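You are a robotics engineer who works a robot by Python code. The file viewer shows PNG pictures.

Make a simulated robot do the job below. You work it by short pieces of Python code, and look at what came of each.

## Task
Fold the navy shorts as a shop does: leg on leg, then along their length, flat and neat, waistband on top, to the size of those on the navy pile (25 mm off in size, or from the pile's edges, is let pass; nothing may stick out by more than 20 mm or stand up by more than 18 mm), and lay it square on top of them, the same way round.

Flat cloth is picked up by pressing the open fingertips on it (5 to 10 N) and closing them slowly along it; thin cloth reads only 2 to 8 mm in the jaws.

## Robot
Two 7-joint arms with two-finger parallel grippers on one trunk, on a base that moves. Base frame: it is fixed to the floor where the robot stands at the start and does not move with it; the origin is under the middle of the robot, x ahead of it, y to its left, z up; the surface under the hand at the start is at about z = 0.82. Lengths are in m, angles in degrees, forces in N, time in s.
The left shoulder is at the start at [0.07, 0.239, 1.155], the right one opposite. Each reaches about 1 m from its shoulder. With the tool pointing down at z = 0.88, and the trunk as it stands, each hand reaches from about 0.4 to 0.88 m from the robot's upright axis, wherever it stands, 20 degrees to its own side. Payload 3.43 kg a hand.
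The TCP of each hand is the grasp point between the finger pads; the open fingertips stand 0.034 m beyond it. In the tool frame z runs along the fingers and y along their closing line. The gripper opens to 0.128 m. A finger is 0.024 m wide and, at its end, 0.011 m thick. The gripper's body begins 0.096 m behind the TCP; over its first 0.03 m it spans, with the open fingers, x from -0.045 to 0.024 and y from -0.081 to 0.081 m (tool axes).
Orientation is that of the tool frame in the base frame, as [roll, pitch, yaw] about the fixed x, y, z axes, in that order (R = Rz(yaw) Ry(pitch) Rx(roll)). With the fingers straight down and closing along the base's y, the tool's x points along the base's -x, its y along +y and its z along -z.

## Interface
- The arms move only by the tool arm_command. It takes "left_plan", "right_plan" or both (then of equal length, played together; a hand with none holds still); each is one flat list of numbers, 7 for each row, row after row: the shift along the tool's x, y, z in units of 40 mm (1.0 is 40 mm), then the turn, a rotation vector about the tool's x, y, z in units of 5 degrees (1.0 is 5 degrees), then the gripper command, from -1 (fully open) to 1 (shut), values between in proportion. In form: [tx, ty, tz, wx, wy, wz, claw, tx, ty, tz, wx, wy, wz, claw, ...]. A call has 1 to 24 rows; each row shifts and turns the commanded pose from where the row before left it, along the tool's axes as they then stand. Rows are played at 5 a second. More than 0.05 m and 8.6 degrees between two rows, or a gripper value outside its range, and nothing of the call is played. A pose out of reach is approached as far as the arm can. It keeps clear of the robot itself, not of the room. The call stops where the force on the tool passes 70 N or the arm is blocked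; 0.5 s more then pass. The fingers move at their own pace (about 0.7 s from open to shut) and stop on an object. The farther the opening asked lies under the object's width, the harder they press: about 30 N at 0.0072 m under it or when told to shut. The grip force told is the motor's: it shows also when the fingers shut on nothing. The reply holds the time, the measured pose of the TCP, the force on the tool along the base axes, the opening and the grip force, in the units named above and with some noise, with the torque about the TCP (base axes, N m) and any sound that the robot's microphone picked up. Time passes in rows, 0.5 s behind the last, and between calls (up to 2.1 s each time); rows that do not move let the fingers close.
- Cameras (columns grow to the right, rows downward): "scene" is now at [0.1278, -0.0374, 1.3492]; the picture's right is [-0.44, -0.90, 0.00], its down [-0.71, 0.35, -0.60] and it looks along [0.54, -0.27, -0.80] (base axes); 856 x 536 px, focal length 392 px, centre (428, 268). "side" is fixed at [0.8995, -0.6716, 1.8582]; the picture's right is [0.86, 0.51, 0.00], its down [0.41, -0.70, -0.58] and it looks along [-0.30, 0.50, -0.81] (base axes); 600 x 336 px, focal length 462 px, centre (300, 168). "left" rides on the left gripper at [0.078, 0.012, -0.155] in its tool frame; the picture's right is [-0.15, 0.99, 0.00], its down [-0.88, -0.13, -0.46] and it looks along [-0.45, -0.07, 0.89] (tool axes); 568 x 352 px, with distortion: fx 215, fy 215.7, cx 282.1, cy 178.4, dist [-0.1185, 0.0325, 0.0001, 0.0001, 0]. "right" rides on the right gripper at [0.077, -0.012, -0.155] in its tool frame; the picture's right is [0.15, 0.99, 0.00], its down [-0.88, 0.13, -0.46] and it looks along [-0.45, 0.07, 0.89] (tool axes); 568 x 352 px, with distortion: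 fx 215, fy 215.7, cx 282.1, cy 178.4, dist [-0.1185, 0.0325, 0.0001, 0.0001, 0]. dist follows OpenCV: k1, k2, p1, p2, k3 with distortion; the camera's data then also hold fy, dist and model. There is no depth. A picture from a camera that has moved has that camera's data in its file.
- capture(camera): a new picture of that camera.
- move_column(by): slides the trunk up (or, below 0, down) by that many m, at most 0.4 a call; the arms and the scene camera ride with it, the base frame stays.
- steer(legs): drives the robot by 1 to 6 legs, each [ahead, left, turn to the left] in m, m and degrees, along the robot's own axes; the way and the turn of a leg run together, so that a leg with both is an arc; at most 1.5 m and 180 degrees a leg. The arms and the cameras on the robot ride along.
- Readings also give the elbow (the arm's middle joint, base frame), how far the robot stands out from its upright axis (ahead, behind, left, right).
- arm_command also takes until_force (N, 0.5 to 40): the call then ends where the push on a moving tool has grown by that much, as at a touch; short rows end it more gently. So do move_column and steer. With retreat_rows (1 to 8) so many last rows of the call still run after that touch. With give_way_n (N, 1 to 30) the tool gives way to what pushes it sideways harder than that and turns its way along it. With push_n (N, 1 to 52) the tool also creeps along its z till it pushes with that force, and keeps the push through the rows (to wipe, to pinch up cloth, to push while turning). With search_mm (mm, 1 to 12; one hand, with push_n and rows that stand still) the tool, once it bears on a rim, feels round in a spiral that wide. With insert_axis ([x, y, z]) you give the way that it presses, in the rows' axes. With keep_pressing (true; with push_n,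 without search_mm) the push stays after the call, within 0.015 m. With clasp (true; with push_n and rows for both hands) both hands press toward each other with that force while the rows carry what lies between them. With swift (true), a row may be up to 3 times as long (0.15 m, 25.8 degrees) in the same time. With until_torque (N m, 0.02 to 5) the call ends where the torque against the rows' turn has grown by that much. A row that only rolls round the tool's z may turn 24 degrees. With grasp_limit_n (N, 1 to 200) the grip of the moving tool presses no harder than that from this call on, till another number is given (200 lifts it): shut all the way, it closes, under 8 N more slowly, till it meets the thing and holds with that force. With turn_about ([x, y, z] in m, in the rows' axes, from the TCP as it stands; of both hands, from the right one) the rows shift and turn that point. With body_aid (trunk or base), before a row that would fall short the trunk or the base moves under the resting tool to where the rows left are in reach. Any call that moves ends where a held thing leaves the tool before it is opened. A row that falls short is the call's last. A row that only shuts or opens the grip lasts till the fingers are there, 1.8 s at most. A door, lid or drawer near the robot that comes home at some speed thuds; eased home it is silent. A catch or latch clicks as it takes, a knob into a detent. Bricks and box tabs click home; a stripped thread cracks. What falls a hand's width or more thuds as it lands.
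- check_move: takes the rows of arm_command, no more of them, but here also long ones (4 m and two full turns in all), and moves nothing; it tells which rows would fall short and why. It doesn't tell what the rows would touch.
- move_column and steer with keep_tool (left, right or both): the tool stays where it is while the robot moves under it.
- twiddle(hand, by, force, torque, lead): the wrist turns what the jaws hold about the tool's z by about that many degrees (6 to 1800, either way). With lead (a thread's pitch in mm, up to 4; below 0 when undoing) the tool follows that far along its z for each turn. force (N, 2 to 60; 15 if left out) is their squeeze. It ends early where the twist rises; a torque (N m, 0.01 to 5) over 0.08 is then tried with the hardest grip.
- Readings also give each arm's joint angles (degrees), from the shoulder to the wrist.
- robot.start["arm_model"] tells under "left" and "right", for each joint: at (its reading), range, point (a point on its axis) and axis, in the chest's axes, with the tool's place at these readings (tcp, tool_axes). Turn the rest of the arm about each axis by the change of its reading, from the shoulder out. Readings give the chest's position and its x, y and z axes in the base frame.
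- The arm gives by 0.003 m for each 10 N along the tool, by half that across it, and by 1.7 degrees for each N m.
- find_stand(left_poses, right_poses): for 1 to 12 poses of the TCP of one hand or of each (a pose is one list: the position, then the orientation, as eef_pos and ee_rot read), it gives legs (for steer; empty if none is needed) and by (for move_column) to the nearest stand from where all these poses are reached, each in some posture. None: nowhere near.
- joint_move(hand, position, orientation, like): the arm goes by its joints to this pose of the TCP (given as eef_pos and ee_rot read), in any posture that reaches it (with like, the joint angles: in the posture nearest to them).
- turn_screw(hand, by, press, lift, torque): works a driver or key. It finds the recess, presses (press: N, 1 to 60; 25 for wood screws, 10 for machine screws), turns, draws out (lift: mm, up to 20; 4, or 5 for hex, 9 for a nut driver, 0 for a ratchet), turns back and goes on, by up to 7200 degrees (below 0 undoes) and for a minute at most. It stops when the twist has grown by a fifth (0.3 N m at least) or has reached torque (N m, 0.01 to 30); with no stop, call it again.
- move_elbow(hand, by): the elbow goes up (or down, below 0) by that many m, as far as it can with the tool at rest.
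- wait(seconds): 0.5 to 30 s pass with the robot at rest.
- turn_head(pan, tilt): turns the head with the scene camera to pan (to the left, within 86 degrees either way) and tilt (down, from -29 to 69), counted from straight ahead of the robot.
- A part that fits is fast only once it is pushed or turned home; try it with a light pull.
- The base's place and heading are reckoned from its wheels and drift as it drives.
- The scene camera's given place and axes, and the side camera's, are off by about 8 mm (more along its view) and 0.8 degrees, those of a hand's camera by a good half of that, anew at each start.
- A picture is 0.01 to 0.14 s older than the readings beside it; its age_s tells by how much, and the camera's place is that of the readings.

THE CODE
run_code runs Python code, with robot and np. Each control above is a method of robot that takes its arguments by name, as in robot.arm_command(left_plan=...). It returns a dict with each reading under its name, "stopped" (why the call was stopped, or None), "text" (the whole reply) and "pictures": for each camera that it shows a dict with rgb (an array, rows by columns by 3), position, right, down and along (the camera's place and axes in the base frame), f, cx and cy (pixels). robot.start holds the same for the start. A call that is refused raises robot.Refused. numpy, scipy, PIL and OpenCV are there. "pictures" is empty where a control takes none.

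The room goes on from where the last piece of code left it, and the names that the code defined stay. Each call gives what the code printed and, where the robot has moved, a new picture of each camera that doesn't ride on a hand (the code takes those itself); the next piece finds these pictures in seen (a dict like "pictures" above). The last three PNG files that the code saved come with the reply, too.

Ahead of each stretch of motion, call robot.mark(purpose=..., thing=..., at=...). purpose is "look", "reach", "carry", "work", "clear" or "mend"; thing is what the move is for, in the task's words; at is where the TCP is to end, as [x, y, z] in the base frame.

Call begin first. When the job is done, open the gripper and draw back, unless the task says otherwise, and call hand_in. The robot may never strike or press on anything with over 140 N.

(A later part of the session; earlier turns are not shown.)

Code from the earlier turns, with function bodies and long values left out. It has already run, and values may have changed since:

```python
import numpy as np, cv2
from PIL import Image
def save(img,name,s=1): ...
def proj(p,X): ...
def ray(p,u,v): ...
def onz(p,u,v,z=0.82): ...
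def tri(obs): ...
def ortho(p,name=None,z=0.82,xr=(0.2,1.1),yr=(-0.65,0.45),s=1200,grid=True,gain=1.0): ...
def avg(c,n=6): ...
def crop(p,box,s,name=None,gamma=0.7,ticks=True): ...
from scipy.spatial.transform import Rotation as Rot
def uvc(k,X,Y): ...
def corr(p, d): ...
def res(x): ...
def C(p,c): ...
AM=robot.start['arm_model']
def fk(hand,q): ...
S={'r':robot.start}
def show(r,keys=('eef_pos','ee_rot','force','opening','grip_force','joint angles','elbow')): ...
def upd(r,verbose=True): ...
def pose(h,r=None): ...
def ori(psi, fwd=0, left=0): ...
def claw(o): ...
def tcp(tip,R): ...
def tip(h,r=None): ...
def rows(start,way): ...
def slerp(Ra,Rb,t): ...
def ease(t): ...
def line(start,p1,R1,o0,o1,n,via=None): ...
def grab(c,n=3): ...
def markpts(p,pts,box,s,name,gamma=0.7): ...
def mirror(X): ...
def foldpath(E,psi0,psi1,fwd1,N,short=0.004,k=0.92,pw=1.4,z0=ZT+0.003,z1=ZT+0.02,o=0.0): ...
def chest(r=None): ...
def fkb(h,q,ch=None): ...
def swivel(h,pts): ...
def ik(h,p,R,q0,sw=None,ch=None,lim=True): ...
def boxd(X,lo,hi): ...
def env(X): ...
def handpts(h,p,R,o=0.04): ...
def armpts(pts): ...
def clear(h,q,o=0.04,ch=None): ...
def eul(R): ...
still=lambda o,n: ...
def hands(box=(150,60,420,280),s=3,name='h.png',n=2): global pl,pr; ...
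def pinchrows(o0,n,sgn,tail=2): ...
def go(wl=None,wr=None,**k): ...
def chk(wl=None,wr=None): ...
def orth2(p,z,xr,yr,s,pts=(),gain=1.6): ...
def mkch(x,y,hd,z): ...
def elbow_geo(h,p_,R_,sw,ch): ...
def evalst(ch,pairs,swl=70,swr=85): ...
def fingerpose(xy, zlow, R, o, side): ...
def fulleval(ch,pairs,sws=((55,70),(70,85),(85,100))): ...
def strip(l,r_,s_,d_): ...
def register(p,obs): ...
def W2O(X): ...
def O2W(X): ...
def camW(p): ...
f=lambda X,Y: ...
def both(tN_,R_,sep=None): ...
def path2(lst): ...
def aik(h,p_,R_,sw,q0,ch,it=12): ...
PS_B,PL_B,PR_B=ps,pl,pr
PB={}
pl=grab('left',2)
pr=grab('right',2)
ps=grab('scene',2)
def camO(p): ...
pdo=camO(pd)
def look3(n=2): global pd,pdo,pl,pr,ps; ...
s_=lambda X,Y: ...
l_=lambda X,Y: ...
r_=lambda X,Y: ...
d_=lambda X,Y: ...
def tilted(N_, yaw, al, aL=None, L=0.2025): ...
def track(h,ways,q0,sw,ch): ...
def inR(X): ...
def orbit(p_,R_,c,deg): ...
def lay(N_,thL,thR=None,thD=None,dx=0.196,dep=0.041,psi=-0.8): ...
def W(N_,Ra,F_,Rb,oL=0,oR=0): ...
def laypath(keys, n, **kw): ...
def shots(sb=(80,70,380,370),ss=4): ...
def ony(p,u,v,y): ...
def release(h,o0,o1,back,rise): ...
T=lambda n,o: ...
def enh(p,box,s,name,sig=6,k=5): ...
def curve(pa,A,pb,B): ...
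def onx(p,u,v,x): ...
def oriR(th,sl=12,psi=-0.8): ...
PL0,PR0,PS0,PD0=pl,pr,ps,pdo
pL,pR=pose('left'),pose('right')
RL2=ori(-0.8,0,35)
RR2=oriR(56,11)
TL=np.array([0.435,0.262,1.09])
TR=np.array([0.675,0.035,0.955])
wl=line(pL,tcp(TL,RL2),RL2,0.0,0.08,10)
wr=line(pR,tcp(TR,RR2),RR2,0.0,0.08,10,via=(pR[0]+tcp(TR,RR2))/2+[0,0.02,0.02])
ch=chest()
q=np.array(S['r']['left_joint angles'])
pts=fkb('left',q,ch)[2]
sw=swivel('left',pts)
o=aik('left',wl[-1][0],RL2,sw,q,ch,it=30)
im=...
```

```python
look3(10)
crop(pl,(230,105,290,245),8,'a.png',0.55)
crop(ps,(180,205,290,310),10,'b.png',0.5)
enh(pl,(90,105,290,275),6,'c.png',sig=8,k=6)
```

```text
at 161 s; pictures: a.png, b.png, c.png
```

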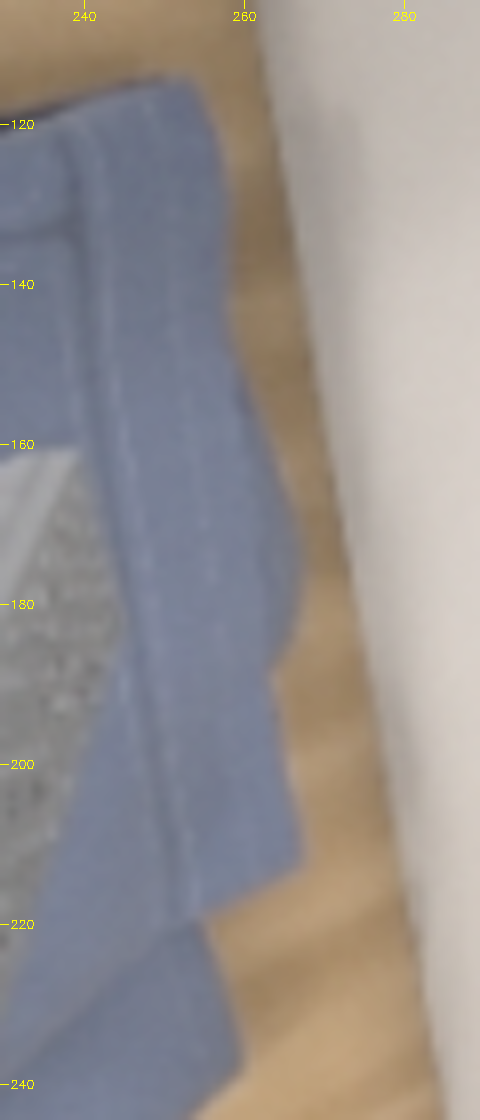

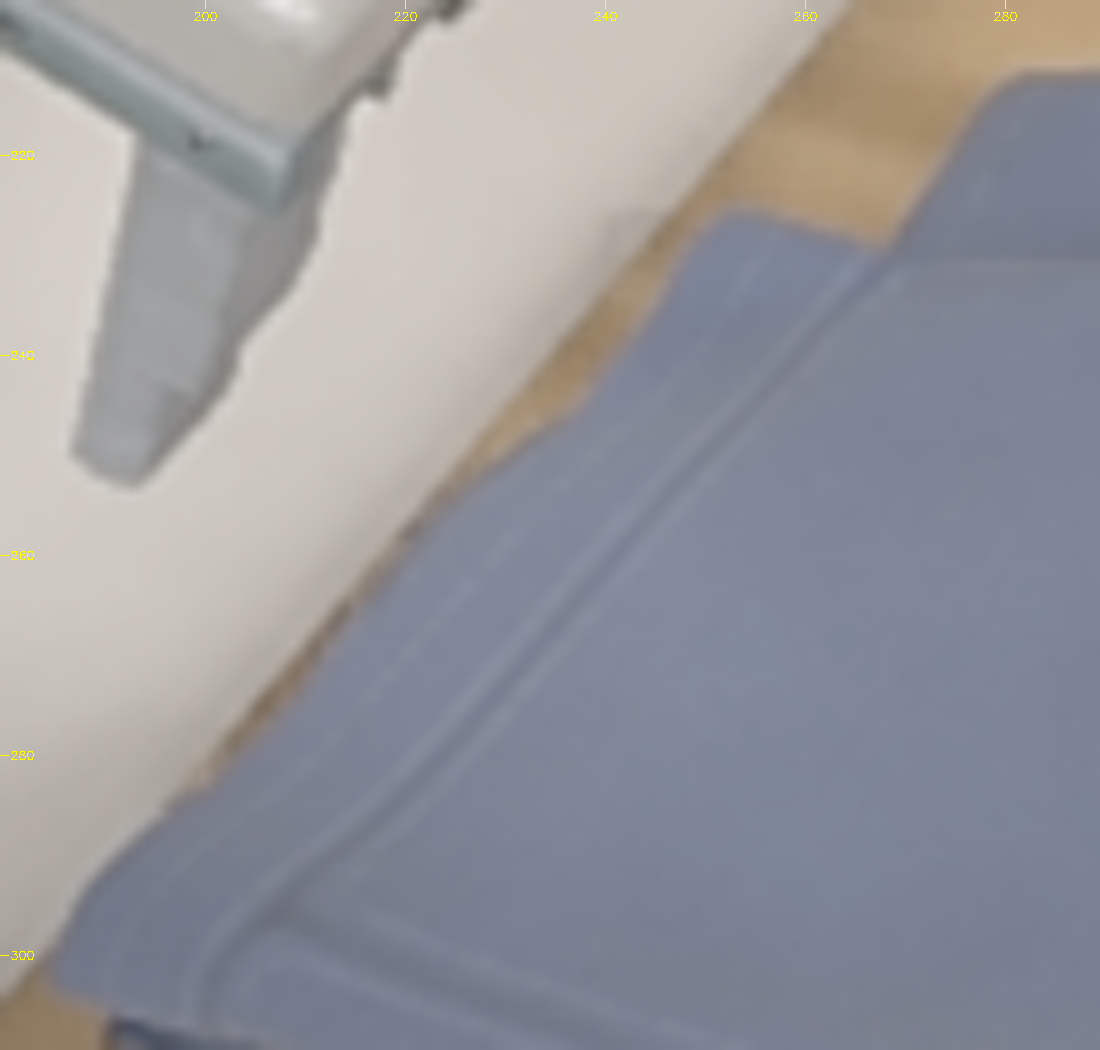

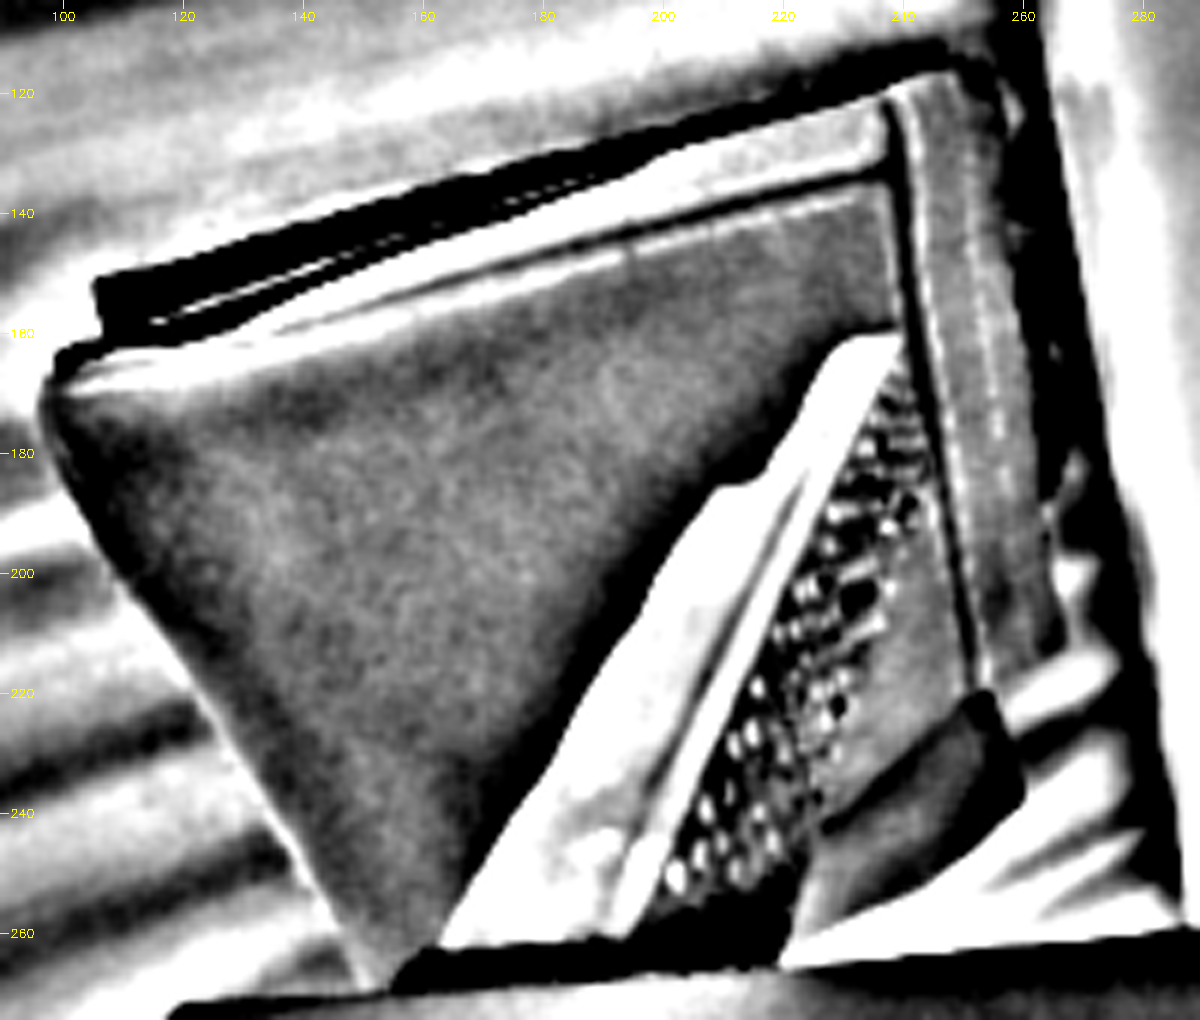

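```python
r=S['r']; ch=chest()
for h in('left','right'): print(h,r[h+" joints allow a turn about the tool's z of"],AM[h]['range'])
def oriW(th,yaw,sl=0): return Rot.from_euler('x',th,degrees=True)*Rot.from_euler('y',sl,degrees=True)*Rot.from_euler('z',yaw,degrees=True)*ori(0)
def camof(h,tp,R): return tcp(np.array(tp),R)+R.apply([0.078,0.012 if h=='left' else -0.012,-0.155])
for h in('left','right'):
    q=np.array(r[h+'_joint angles']); pts=fkb(h,q,ch)[2]; sw=swivel(h,pts); print(h,'shoulder',pts[1],'sw',sw)
    for yaw in(-45,-70,-90):
        for tp,th in(((0.52,0.34,0.98),28),((0.56,0.345,0.90),30)):
            R=oriW(th,yaw); q0=q.copy(); q0[6]+=-yaw
            o=aik(h,tcp(np.array(tp),R),R,sw,q0,ch,it=40); print(yaw,tp,th,np.round(o[0]),round(o[1],4),'elbow',o[2][3],'cam',camof(h,tp,R),'margin',round(o[3]))
```

```text
left [30.0, -310.0] [[-66.0, 170.0], [-23.0, 147.0], [-147.0, 147.0], [2.0, 144.0], [-164.0, 164.0], [-115.0, 115.0], [-172.0, 172.0]]
right [360.0, -50.0] [[-66.0, 170.0], [-23.0, 147.0], [-147.0, 147.0], [2.0, 144.0], [-164.0, 164.0], [-115.0, 115.0], [-172.0, 172.0]]
left shoulder [-0.062 -0.065  1.314] sw 67.55791599285209
-45 (0.52, 0.34, 0.98) 28 [  95.   12. -114.   74. -106.   79. -201.] 0.0 elbow [0.207 0.269 1.334] cam [0.473 0.307 1.177] margin -29
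-45 (0.56, 0.345, 0.9) 30 [  86.    4. -116.   57. -110.   73. -205.] 0.0 elbow [0.25  0.227 1.267] cam [0.513 0.306 1.095] margin -33
-70 (0.52, 0.34, 0.98) 28 [  95.   12. -114.   74. -106.   79. -226.] 0.0 elbow [0.207 0.269 1.334] cam [0.505 0.32  1.183] margin -54
-70 (0.56, 0.345, 0.9) 30 [  86.    4. -116.   57. -110.   73. -230.] 0.0001 elbow [0.25  0.227 1.267] cam [0.545 0.318 1.102] margin -58
-90 (0.52, 0.34, 0.98) 28 [  95.   12. -114.   74. -106.   79. -246.] 0.0 elbow [0.207 0.269 1.334] cam [0.532 0.32  1.183] margin -74
-90 (0.56, 0.345, 0.9) 30 [  86.    4. -116.   57. -110.   73. -250.] 0.0001 elbow [0.25  0.227 1.267] cam [0.572 0.318 1.103] margin -78
right shoulder [ 0.266 -0.414  1.314] sw 96.65789225571478
-45 (0.52, 0.34, 0.98) 28 [  80.    4.  -87.   65. -108.   60.  -29.] 0.0 elbow [ 0.571 -0.12   1.239] cam [0.456 0.292 1.169] margin 27
-45 (0.56, 0.345, 0.9) 30 [  74.    3.  -89.   54. -107.   51.  -38.] 0.0 elbow [ 0.559 -0.122  1.195] cam [0.496 0.291 1.087] margin 26
-70 (0.52, 0.34, 0.98) 28 [  80.    4.  -87.   65. -108.   60.   -4.] 0.0 elbow [ 0.571 -0.12   1.239] cam [0.482 0.312 1.179] margin 27
-70 (0.56, 0.345, 0.9) 30 [  74.    3.  -89.   54. -107.   51.  -13.] 0.0 elbow [ 0.559 -0.122  1.195] cam [0.522 0.31  1.098] margin 26
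-90 (0.52, 0.34, 0.98) 28 [  80.    4.  -87.   65. -108.   60.   16.] 0.0 elbow [ 0.571 -0.12   1.239] cam [0.508 0.32  1.183] margin 27
-90 (0.56, 0.345, 0.9) 30 [  74.    3.  -89.   54. -107.   51.    7.] 0.0 elbow [ 0.559 -0.122  1.195] cam [0.548 0.318 1.103] margin 26
at 161 s; pictures: none, as the robot has not moved
```

```python
RW=oriW(22,-55); TW=np.array([0.575,0.340,0.915])
pR=pose('right')
wr=line(pR,tcp(TW,RW),RW,0.08,0.0,13,via=(pR[0]+tcp(TW,RW))/2+[0,0.0,0.035])
chk(None,wr)
pLh=pose('left'); HL=handpts('left',pLh[0],pLh[1].as_matrix(),0.08)
fl=np.array([pLh[0]+pLh[1].apply([0.0,s*0.046,z]) for s in(-1,1) for z in(0.034,0,-0.04,-0.09)]); HL=np.r_[HL,fl]
for p,R,o in wr[::3]:
    H=handpts('right',p,R.as_matrix(),o)
    print(np.round(p,3),'wall',round(env(H)['left'].min(),3),'zmin',round(H[:,2].min(),3),'to left hand',round(np.linalg.norm(H[:,None]-HL[None],axis=2).min(),3),'xmin',round(H[:,0].min(),3))
print(camof('right',TW,RW))
q=np.array(S['r']['right_joint angles']); pts=fkb('right',q,ch)[2]; sw=swivel('right',pts); q[6]+=55
for tp in (TW,[0.555,0.355,0.858],[0.60,0.33,0.858]):
    o=aik('right',tcp(np.array(tp),RW),RW,sw,q,ch,it=40); print(np.round(o[0]),round(o[1],4),o[2][3],o[2][5])
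print(fkb('left',np.array(S['r']['left_joint angles']),ch)[2])
```

```text
every row is in reach
[0.676 0.022 0.975] wall 0.314 zmin 0.914 to left hand 0.24 xmin 0.6
[0.653 0.092 0.98 ] wall 0.248 zmin 0.926 to left hand 0.155 xmin 0.56
[0.623 0.183 0.976] wall 0.166 zmin 0.93 to left hand 0.059 xmin 0.521
[0.594 0.269 0.962] wall 0.091 zmin 0.922 to left hand 0.076 xmin 0.498
[0.575 0.327 0.947] wall 0.04 zmin 0.909 to left hand 0.05 xmin 0.49
[0.52  0.322 1.112]
[  77.   -2.  -88.   43. -100.   60.  -36.] 0.0002 [ 0.536 -0.093  1.218] [0.575 0.239 1.165]
[ 73.  -9. -90.  30. -98.  55. -42.] 0.0 [ 0.489 -0.067  1.191] [0.555 0.254 1.108]
[ 73.  -4. -89.  33. -97.  55. -45.] 0.0002 [ 0.519 -0.089  1.19 ] [0.6   0.229 1.108]
[[-0.01  -0.121  1.314]
 [-0.062 -0.065  1.314]
 [-0.003  0.044  1.348]
 [ 0.164  0.284  1.42 ]
 [ 0.264  0.242  1.39 ]
 [ 0.43   0.104  1.313]
 [ 0.43   0.136  1.268]]
at 161 s; pictures: scene, side
```

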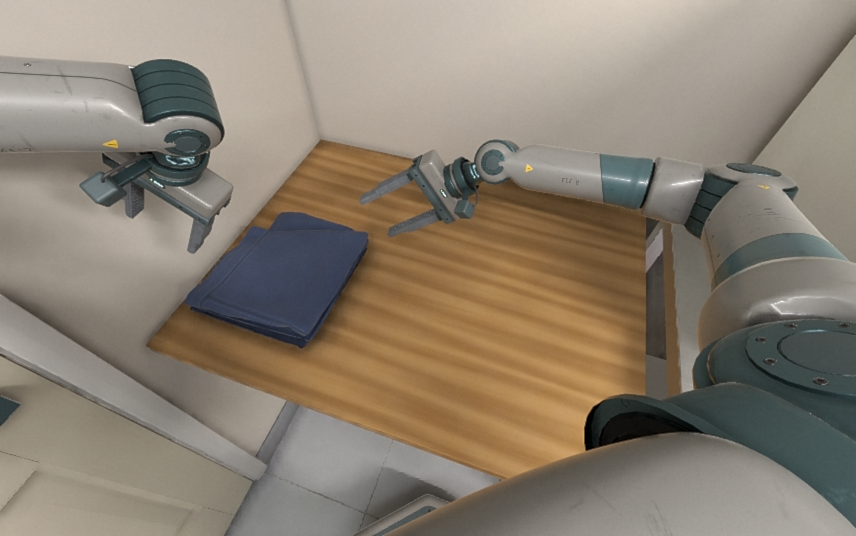

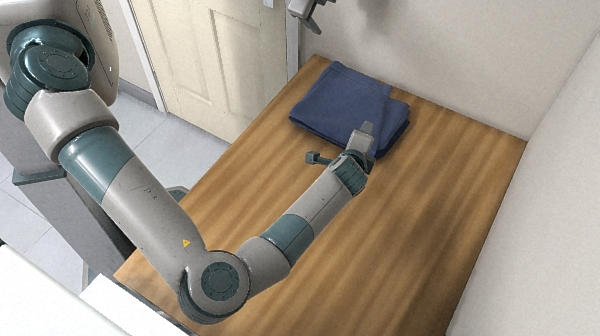

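```python
RL3=ori(-0.8,0,38); TL=np.array([0.375,0.245,1.01])
wl=line(pose('left'),tcp(TL,RL3),RL3,0.08,0.08,13)
q=np.array(S['r']['left_joint angles']); pts=fkb('left',q,ch)[2]; sw=swivel('left',pts)
o=aik('left',wl[-1][0],RL3,sw,q,ch,it=30); print('left elbow',o[2][3],np.round(o[0]))
PS1,PL1,PR1,PD1=ps,pl,pr,pdo
if o[2][3][1]<0.29 and chk(wl,wr):
    robot.mark(purpose='mend',thing='skewed lower layer of the waistband of the navy shorts',at=[float(x) for x in wr[-1][0]])
    r=go(wl,wr)
    look3(6)
    crop(pr,(120,0,440,260),4,'a.png',0.55)
    crop(pl,(100,60,360,280),4,'b.png',0.55)
    print(tip('left'),tip('right'))
```

```text
left elbow [0.161 0.298 1.365] [  99.   19. -116.  116. -115.   96. -125.]
at 161 s; pictures: none, as the robot has not moved
```

```python
RL3=ori(-0.8,0,40); TL=np.array([0.380,0.195,1.01])
wl=line(pose('left'),tcp(TL,RL3),RL3,0.08,0.08,13)
o=aik('left',wl[-1][0],RL3,sw,q,ch,it=30); print('left elbow',o[2][3],np.round(o[0]),o[2][5])
if o[2][3][1]<0.29 and chk(wl,wr):
    robot.mark(purpose='mend',thing='skewed lower layer of the waistband of the navy shorts',at=[float(x) for x in wr[-1][0]])
    r=go(wl,wr)
    look3(6)
    crop(pr,(120,0,440,260),4,'a.png',0.55)
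    crop(pl,(100,60,360,280),4,'b.png',0.55)
    print(tip('left'),tip('right'))
```

```text
left elbow [0.202 0.27  1.362] [  98.   12. -116.  117. -112.  100. -118.] [0.38  0.021 1.217]
every row is in reach
t 164.6 stopped: None
  left {'eef_pos': [0.3791, 0.1743, 1.0364], 'ee_rot': [140.0, -0.5, 179.5], 'force': [-1.4, -0.7, 0.5], 'opening': 0.0799, 'grip_force': 0.1, 'joint angles': [99.6, 11.9, -116.8, 118.1, -111.6, 99.8, -116.4], 'elbow': [0.202, 0.267, 1.37]}
  right {'eef_pos': [0.5738, 0.3274, 0.9469], 'ee_rot': [166.8, -17.9, 127.4], 'force': [0.2, 0.0, 0.1], 'opening': 0.0, 'grip_force': 23.7, 'joint angles': [72.0, -1.7, -74.2, 46.0, -113.7, 66.4, -36.7], 'elbow': [0.533, -0.101, 1.19]}
  base [0.0508, -0.288, 43.2] chest [0.0545, -0.2832, 1.3131] out [0.84, 0.3, 0.38, 0.3]
[0.379 0.196 1.01 ] [0.574 0.34  0.915]
at 165 s; pictures: scene, side, a.png, b.png
```

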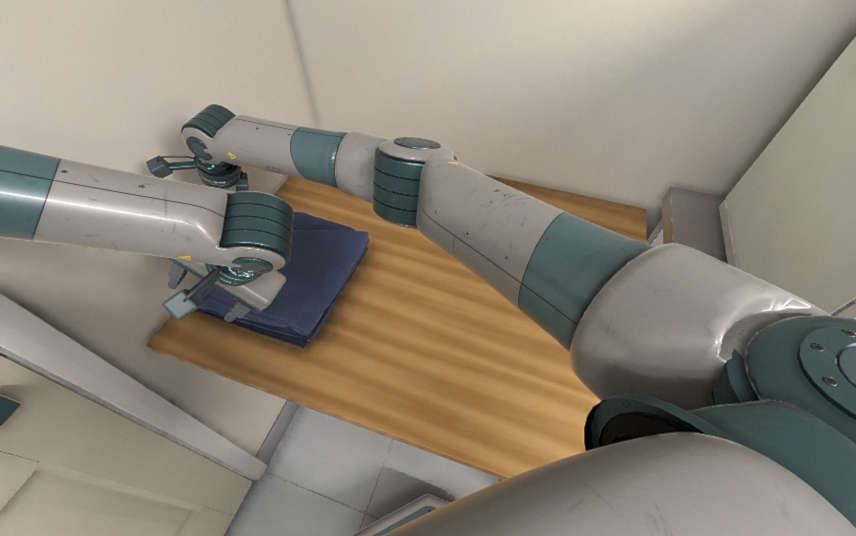

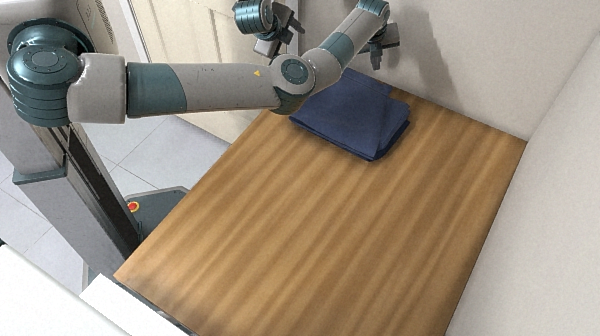

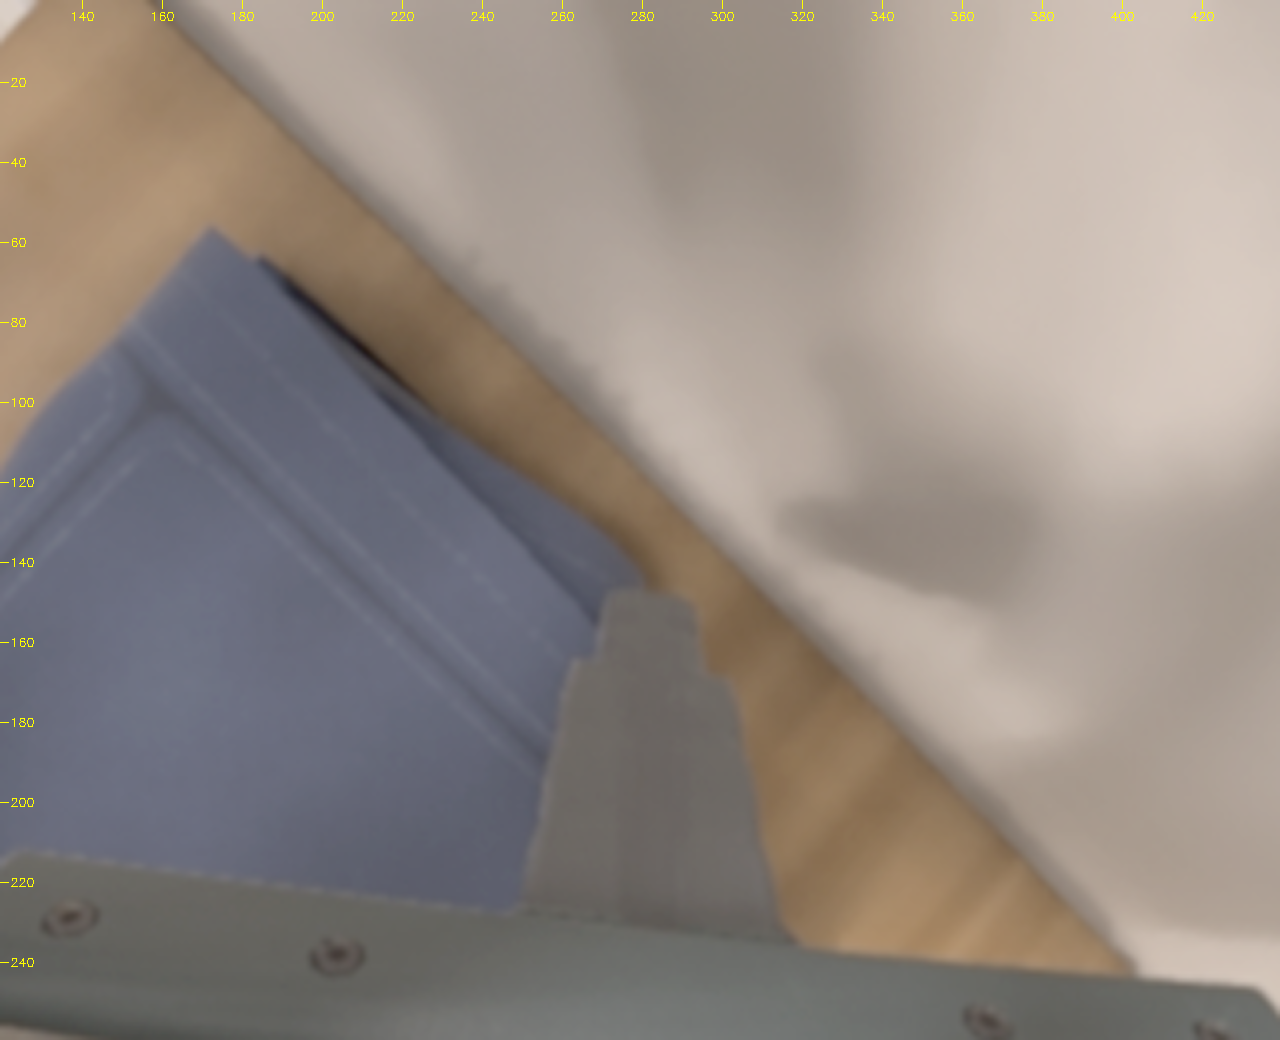

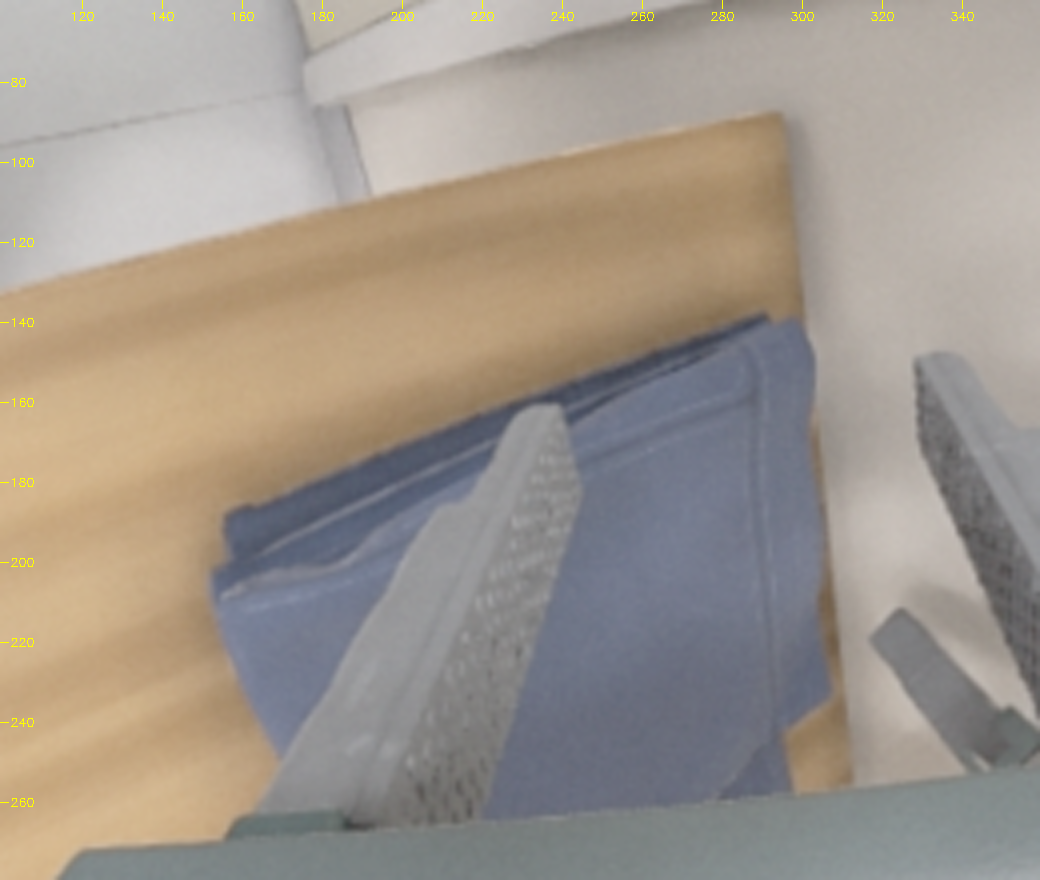

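```python
print(pr['position'])
for nm,(u,v) in dict(nearcorner=(172,56),topedge1=(215,98),topedge2=(245,131),topedge3=(268,155),flap1=(230,104),flap2=(255,119),flap3=(270,129),flap4=(278,138),flap5=(282,145),pileedge=(186,64),pile2=(222,96)).items():
    print(nm,[np.round(onz(pr,u,v,z),3) for z in (0.86,0.848,0.835)])
print('wall foot',[np.round(onz(pr,u,v,0.82),3) for u,v in((200,39),(290,125),(380,218))])
Image.fromarray(orth2(pr,0.85,(0.40,0.68),(0.25,0.42),4500,list(PB.values()),gain=2.0)).save('a.png')
enh(pr,(200,80,310,180),10,'b.png',sig=4,k=6)
```

```text
[0.522 0.322 1.115]
nearcorner [array([0.425, 0.353, 0.86 ]), array([0.42 , 0.354, 0.848]), array([0.415, 0.356, 0.835])]
topedge1 [array([0.486, 0.349, 0.86 ]), array([0.484, 0.35 , 0.848]), array([0.482, 0.351, 0.835])]
topedge2 [array([0.534, 0.343, 0.86 ]), array([0.535, 0.344, 0.848]), array([0.535, 0.345, 0.835])]
topedge3 [array([0.573, 0.339, 0.86 ]), array([0.575, 0.34 , 0.848]), array([0.578, 0.341, 0.835])]
flap1 [array([0.502, 0.355, 0.86 ]), array([0.501, 0.356, 0.848]), array([0.5  , 0.358, 0.835])]
flap2 [array([0.534, 0.361, 0.86 ]), array([0.534, 0.363, 0.848]), array([0.535, 0.365, 0.835])]
flap3 [array([0.555, 0.364, 0.86 ]), array([0.556, 0.366, 0.848]), array([0.558, 0.368, 0.835])]
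flap4 [array([0.569, 0.363, 0.86 ]), array([0.571, 0.364, 0.848]), array([0.574, 0.367, 0.835])]
flap5 [array([0.578, 0.359, 0.86 ]), array([0.581, 0.361, 0.848]), array([0.584, 0.363, 0.835])]
pileedge [array([0.44 , 0.356, 0.86 ]), array([0.436, 0.358, 0.848]), array([0.432, 0.359, 0.835])]
pile2 [array([0.49 , 0.356, 0.86 ]), array([0.488, 0.357, 0.848]), array([0.487, 0.359, 0.835])]
wall foot [array([0.42 , 0.396, 0.82 ]), array([0.578, 0.394, 0.82 ]), array([0.806, 0.387, 0.82 ])]
at 165 s; pictures: a.png, b.png
```

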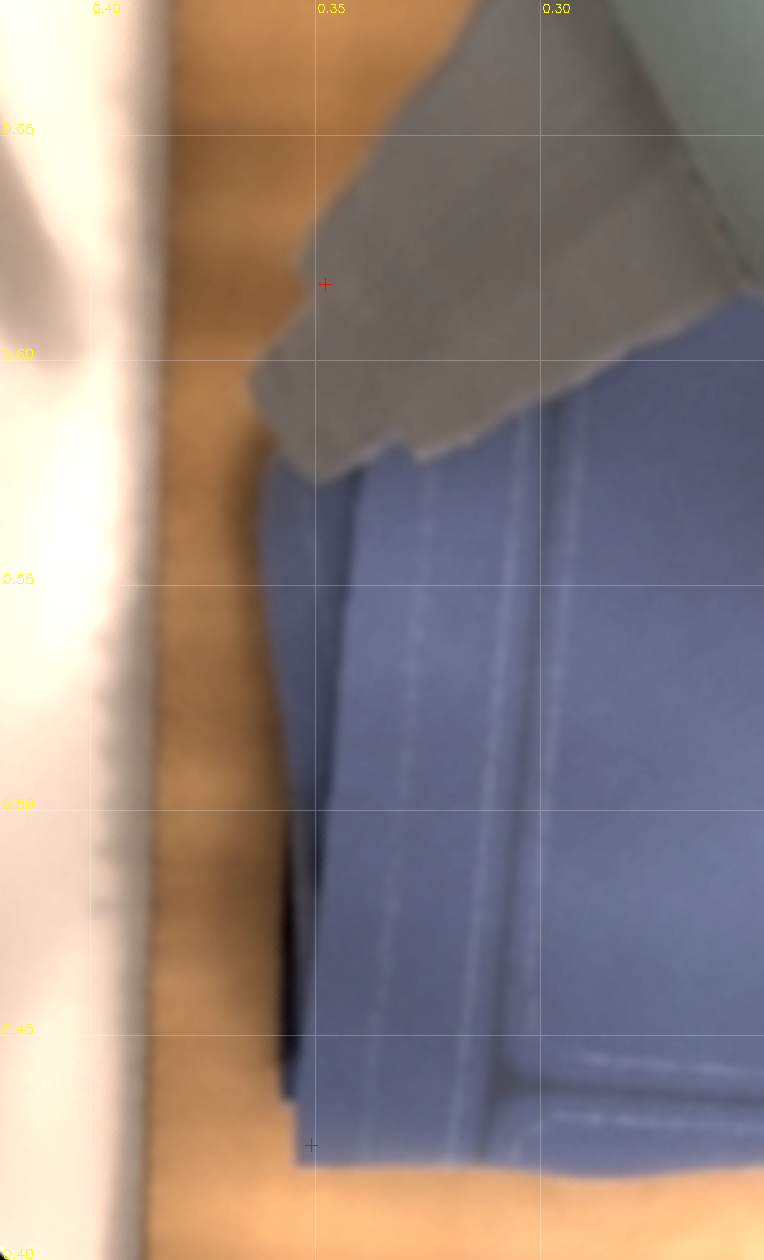

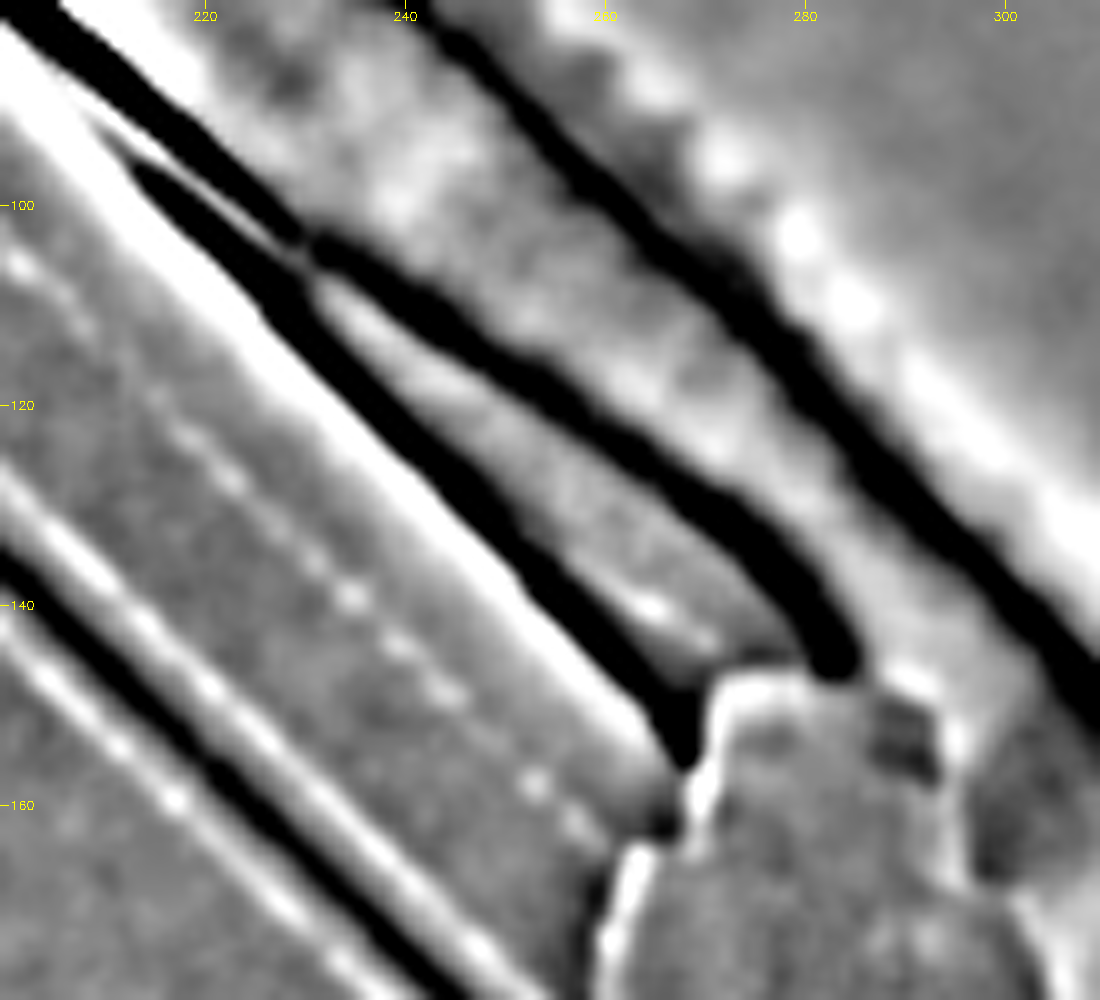

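```python
PR2,PL2=pr,pl
RW=oriW(25,-92); TW=np.array([0.560,0.3565,0.869])
wr=line(pose('right'),tcp(TW,RW),RW,0,0,7)
H=handpts('right',wr[-1][0],RW.as_matrix(),0); print('wall',env(H)['left'].min(),'xmin',H[:,0].min())
print('low edge',TW+RW.apply([-0.012,-0.011,0]),TW+RW.apply([-0.012,0.011,0]))
if chk(None,wr+[(tcp(TW+[0,0,-0.015],RW),RW,0)]):
    robot.mark(purpose='mend',thing='skewed lower layer of the waistband of the navy shorts',at=[float(x) for x in wr[-1][0]])
    r=go(None,wr)
    look3(6)
    crop(pr,(120,60,440,260),4,'a.png',0.55)
    crop(pl,(220,130,350,270),7,'b.png',0.55)
    crop(pdo,(275,25,425,175),7,'c.png',0.5)
    print(tip('left'),tip('right'))
```

```text
wall 0.023848456104154925 xmin 0.4774788656598407
low edge [0.549 0.346 0.864] [0.571 0.345 0.864]
every row is in reach
t 166.7 stopped: None
  left {'eef_pos': [0.379, 0.1745, 1.0364], 'ee_rot': [140.0, -0.5, 179.5], 'force': [-1.2, -0.5, 0.5], 'opening': 0.0799, 'grip_force': 0.1, 'joint angles': [99.6, 11.9, -116.8, 118.1, -111.6, 99.8, -116.5], 'elbow': [0.202, 0.267, 1.37]}
  right {'eef_pos': [0.5607, 0.3428, 0.8991], 'ee_rot': [-179.2, -24.8, 87.5], 'force': [0.6, -0.4, 0.4], 'opening': 0.0, 'grip_force': 23.0, 'joint angles': [67.6, -5.2, -71.7, 40.1, -118.1, 60.2, -2.0], 'elbow': [0.506, -0.092, 1.161]}
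  base [0.0508, -0.288, 43.2] chest [0.0543, -0.283, 1.3131] out [0.84, 0.3, 0.38, 0.3]
[0.379 0.196 1.01 ] [0.561 0.357 0.868]
at 167 s; pictures: scene, side, a.png, b.png, c.png
```

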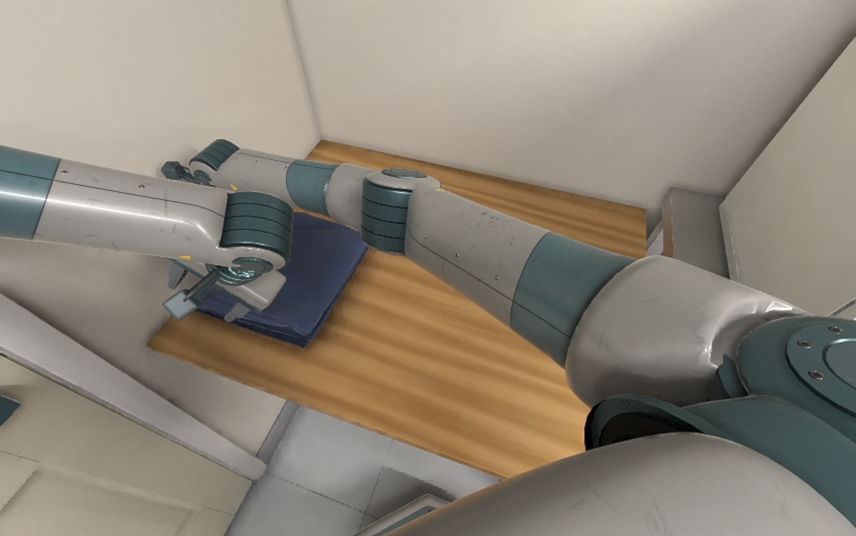

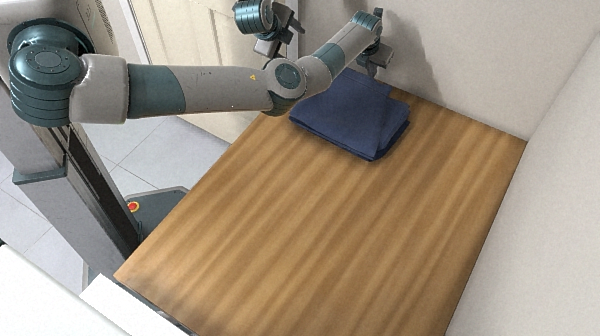

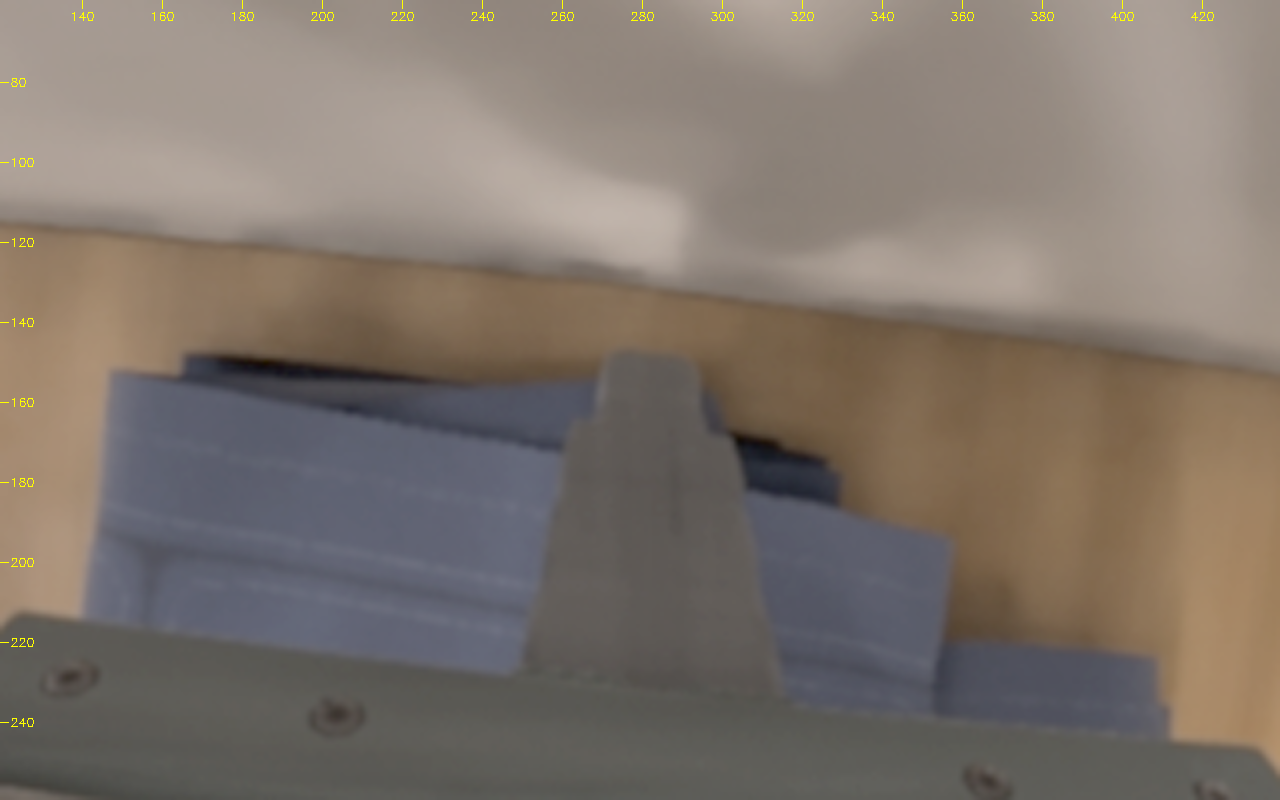

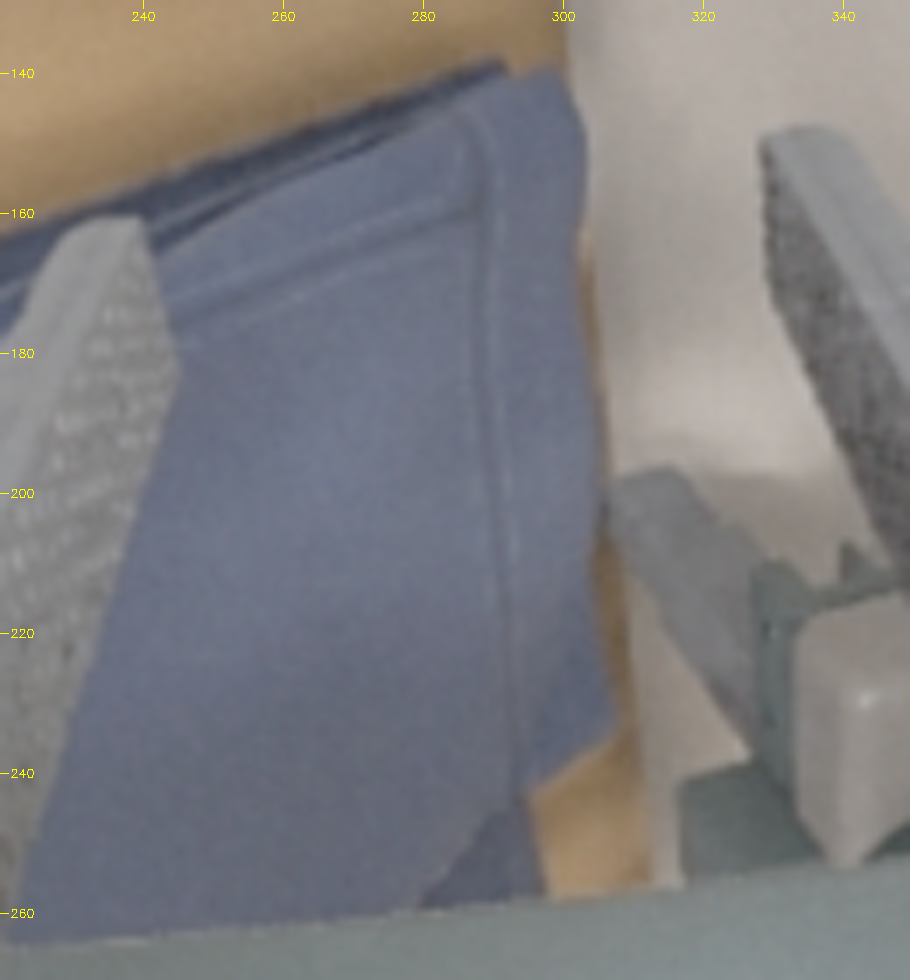

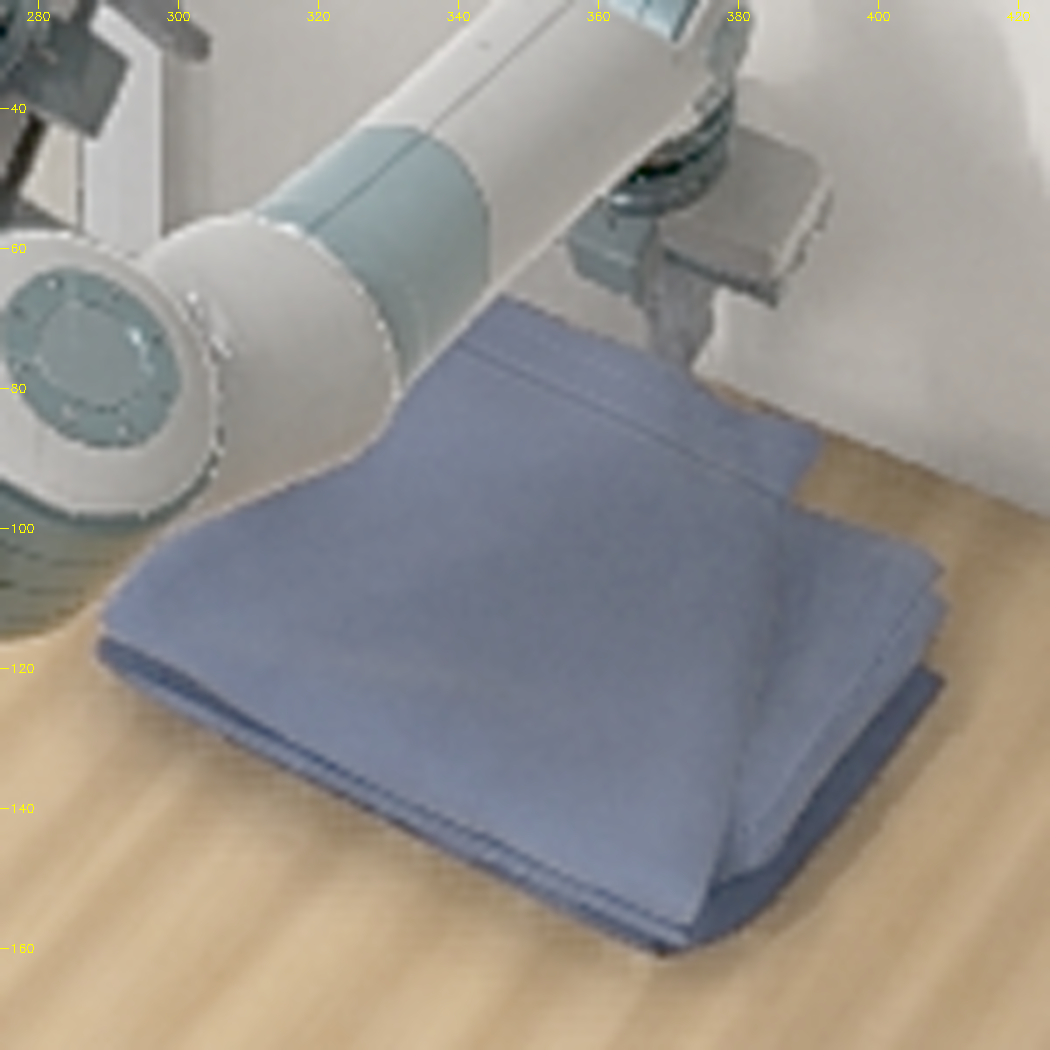

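```python
print(pr['position'])
p,R=pose('right'); t=tip('right')
low=[t+R.apply([-0.012,s*0.011,0]) for s in(-1,1)]; hi=[t+R.apply([0.012,s*0.011,0]) for s in(-1,1)]
print('low',low,'hi proj',[proj(pr,x) for x in hi])
for nm,(u,v),z in [('top edge L',(258,171.5),0.86),('top edge R',(307,182),0.86),('top corner',(357,194),0.868),('near corner',(147,152),0.86),('flap L',(268,154.5),0.845),('flap R',(298,160),0.84),('flap R2',(301,168),0.845),('pile top corner',(329,178),0.845),('pile top edge',(310,175),0.845),('pile low corner',(326,174),0.83),('hem1',(409,224),0.858),('hem2',(412,236),0.852),('hem edge',(360,220),0.86)]:
    print(nm,np.round(onz(pr,u,v,z),4))
T('top corner',[(pr,357,194),(pl,307.5,233.5),(PR1,323.5,123.5)])
T('near corner',[(pr,147,152),(pl,299,139),(PR2,172,56)])
T('seam cross',[(pr,157,195),(pl,288,158),(PR2,157.5,99.5)])
Image.fromarray(orth2(pr,0.853,(0.40,0.73),(0.26,0.41),4000,list(PB.values())+low,gain=2.0)).save('a.png')
```

```text
[0.555 0.347 1.075]
low [array([0.549, 0.347, 0.863]), array([0.571, 0.346, 0.863])] hi proj [array([270.066, 146.126]), array([293.324, 149.253])]
top edge L [0.54  0.344 0.86 ]
top edge R [0.59  0.338 0.86 ]
top corner [0.64  0.33  0.868]
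near corner [0.425 0.353 0.86 ]
flap L [0.548 0.362 0.845]
flap R [0.581 0.36  0.84 ]
flap R2 [0.585 0.351 0.845]
pile top corner [0.616 0.343 0.845]
pile top edge [0.595 0.345 0.845]
pile low corner [0.616 0.347 0.83 ]
hem1 [0.708 0.301 0.858]
hem2 [0.718 0.286 0.852]
hem edge [0.65  0.303 0.86 ]
top corner [0.638 0.332 0.871] [array([-0.7, -1.4]), array([-0.1,  0.9]), array([-0.1, -0.4])]
near corner [0.423 0.354 0.857] [array([-0.5, -0.2]), array([-0.4,  0.5]), array([ 0.1, -0.8])]
seam cross [0.444 0.311 0.869] [array([-0.2,  1.7]), array([-0.5,  0.5]), array([ 1. , -2.4])]
at 167 s; pictures: a.png
```

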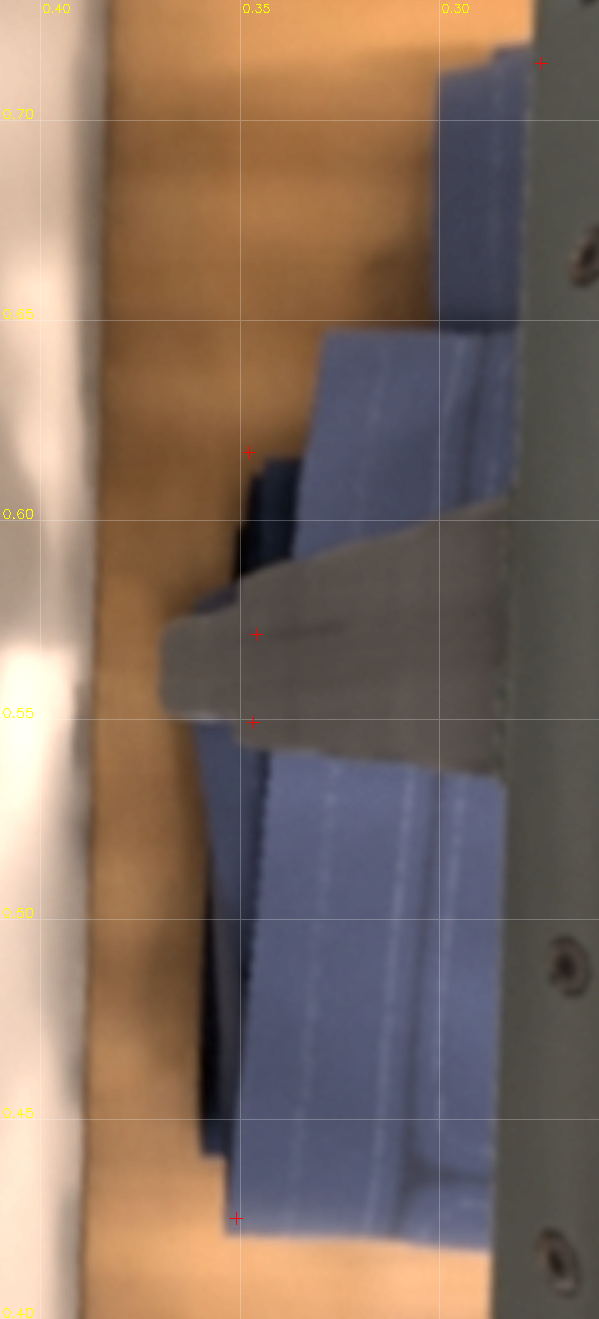

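```python
RW=oriW(25,-96)
ks=[(0.564,0.3555,0.864),(0.565,0.355,0.860),(0.565,0.355,0.856),(0.565,0.355,0.852),(0.565,0.355,0.849)]
wr=[(tcp(np.array(k),RW),RW,0) for k in ks]
robot.mark(purpose='mend',thing='skewed lower layer of the waistband of the navy shorts',at=[float(x) for x in wr[-1][0]])
r=go(None,wr,until_force=4)
look3(4)
crop(pr,(120,100,440,260),4,'a.png',0.55)
crop(pl,(240,130,350,270),7,'b.png',0.55)
t=tip('right'); print(t,t+pose('right')[1].apply([-0.012,0,0]))
```

```text
t 168.3 stopped: stopped in row 5 (right hand): the force on the tool changed by as much as was asked; the commanded pose now lies on the row's line, as far along as the tool got
  left {'eef_pos': [0.3789, 0.1746, 1.0362], 'ee_rot': [140.1, -0.5, 179.5], 'force': [-0.9, -0.5, 0.3], 'opening': 0.0799, 'grip_force': 0.1, 'joint angles': [99.6, 11.9, -116.8, 118.1, -111.6, 99.7, -116.5], 'elbow': [0.202, 0.267, 1.37]}
  right {'eef_pos': [0.5648, 0.3415, 0.8895], 'ee_rot': [-177.3, -24.8, 83.7], 'force': [0.2, 1.0, 2.4], 'opening': 0.0, 'grip_force': 24.3, 'joint angles': [67.1, -5.6, -71.2, 37.9, -117.7, 59.2, -0.5], 'elbow': [0.502, -0.091, 1.158]}
  base [0.0508, -0.2879, 43.2] chest [0.0541, -0.283, 1.313] out [0.84, 0.3, 0.38, 0.3]
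[0.565 0.356 0.859] [0.564 0.345 0.854]
at 168 s; pictures: scene, side, a.png, b.png
```

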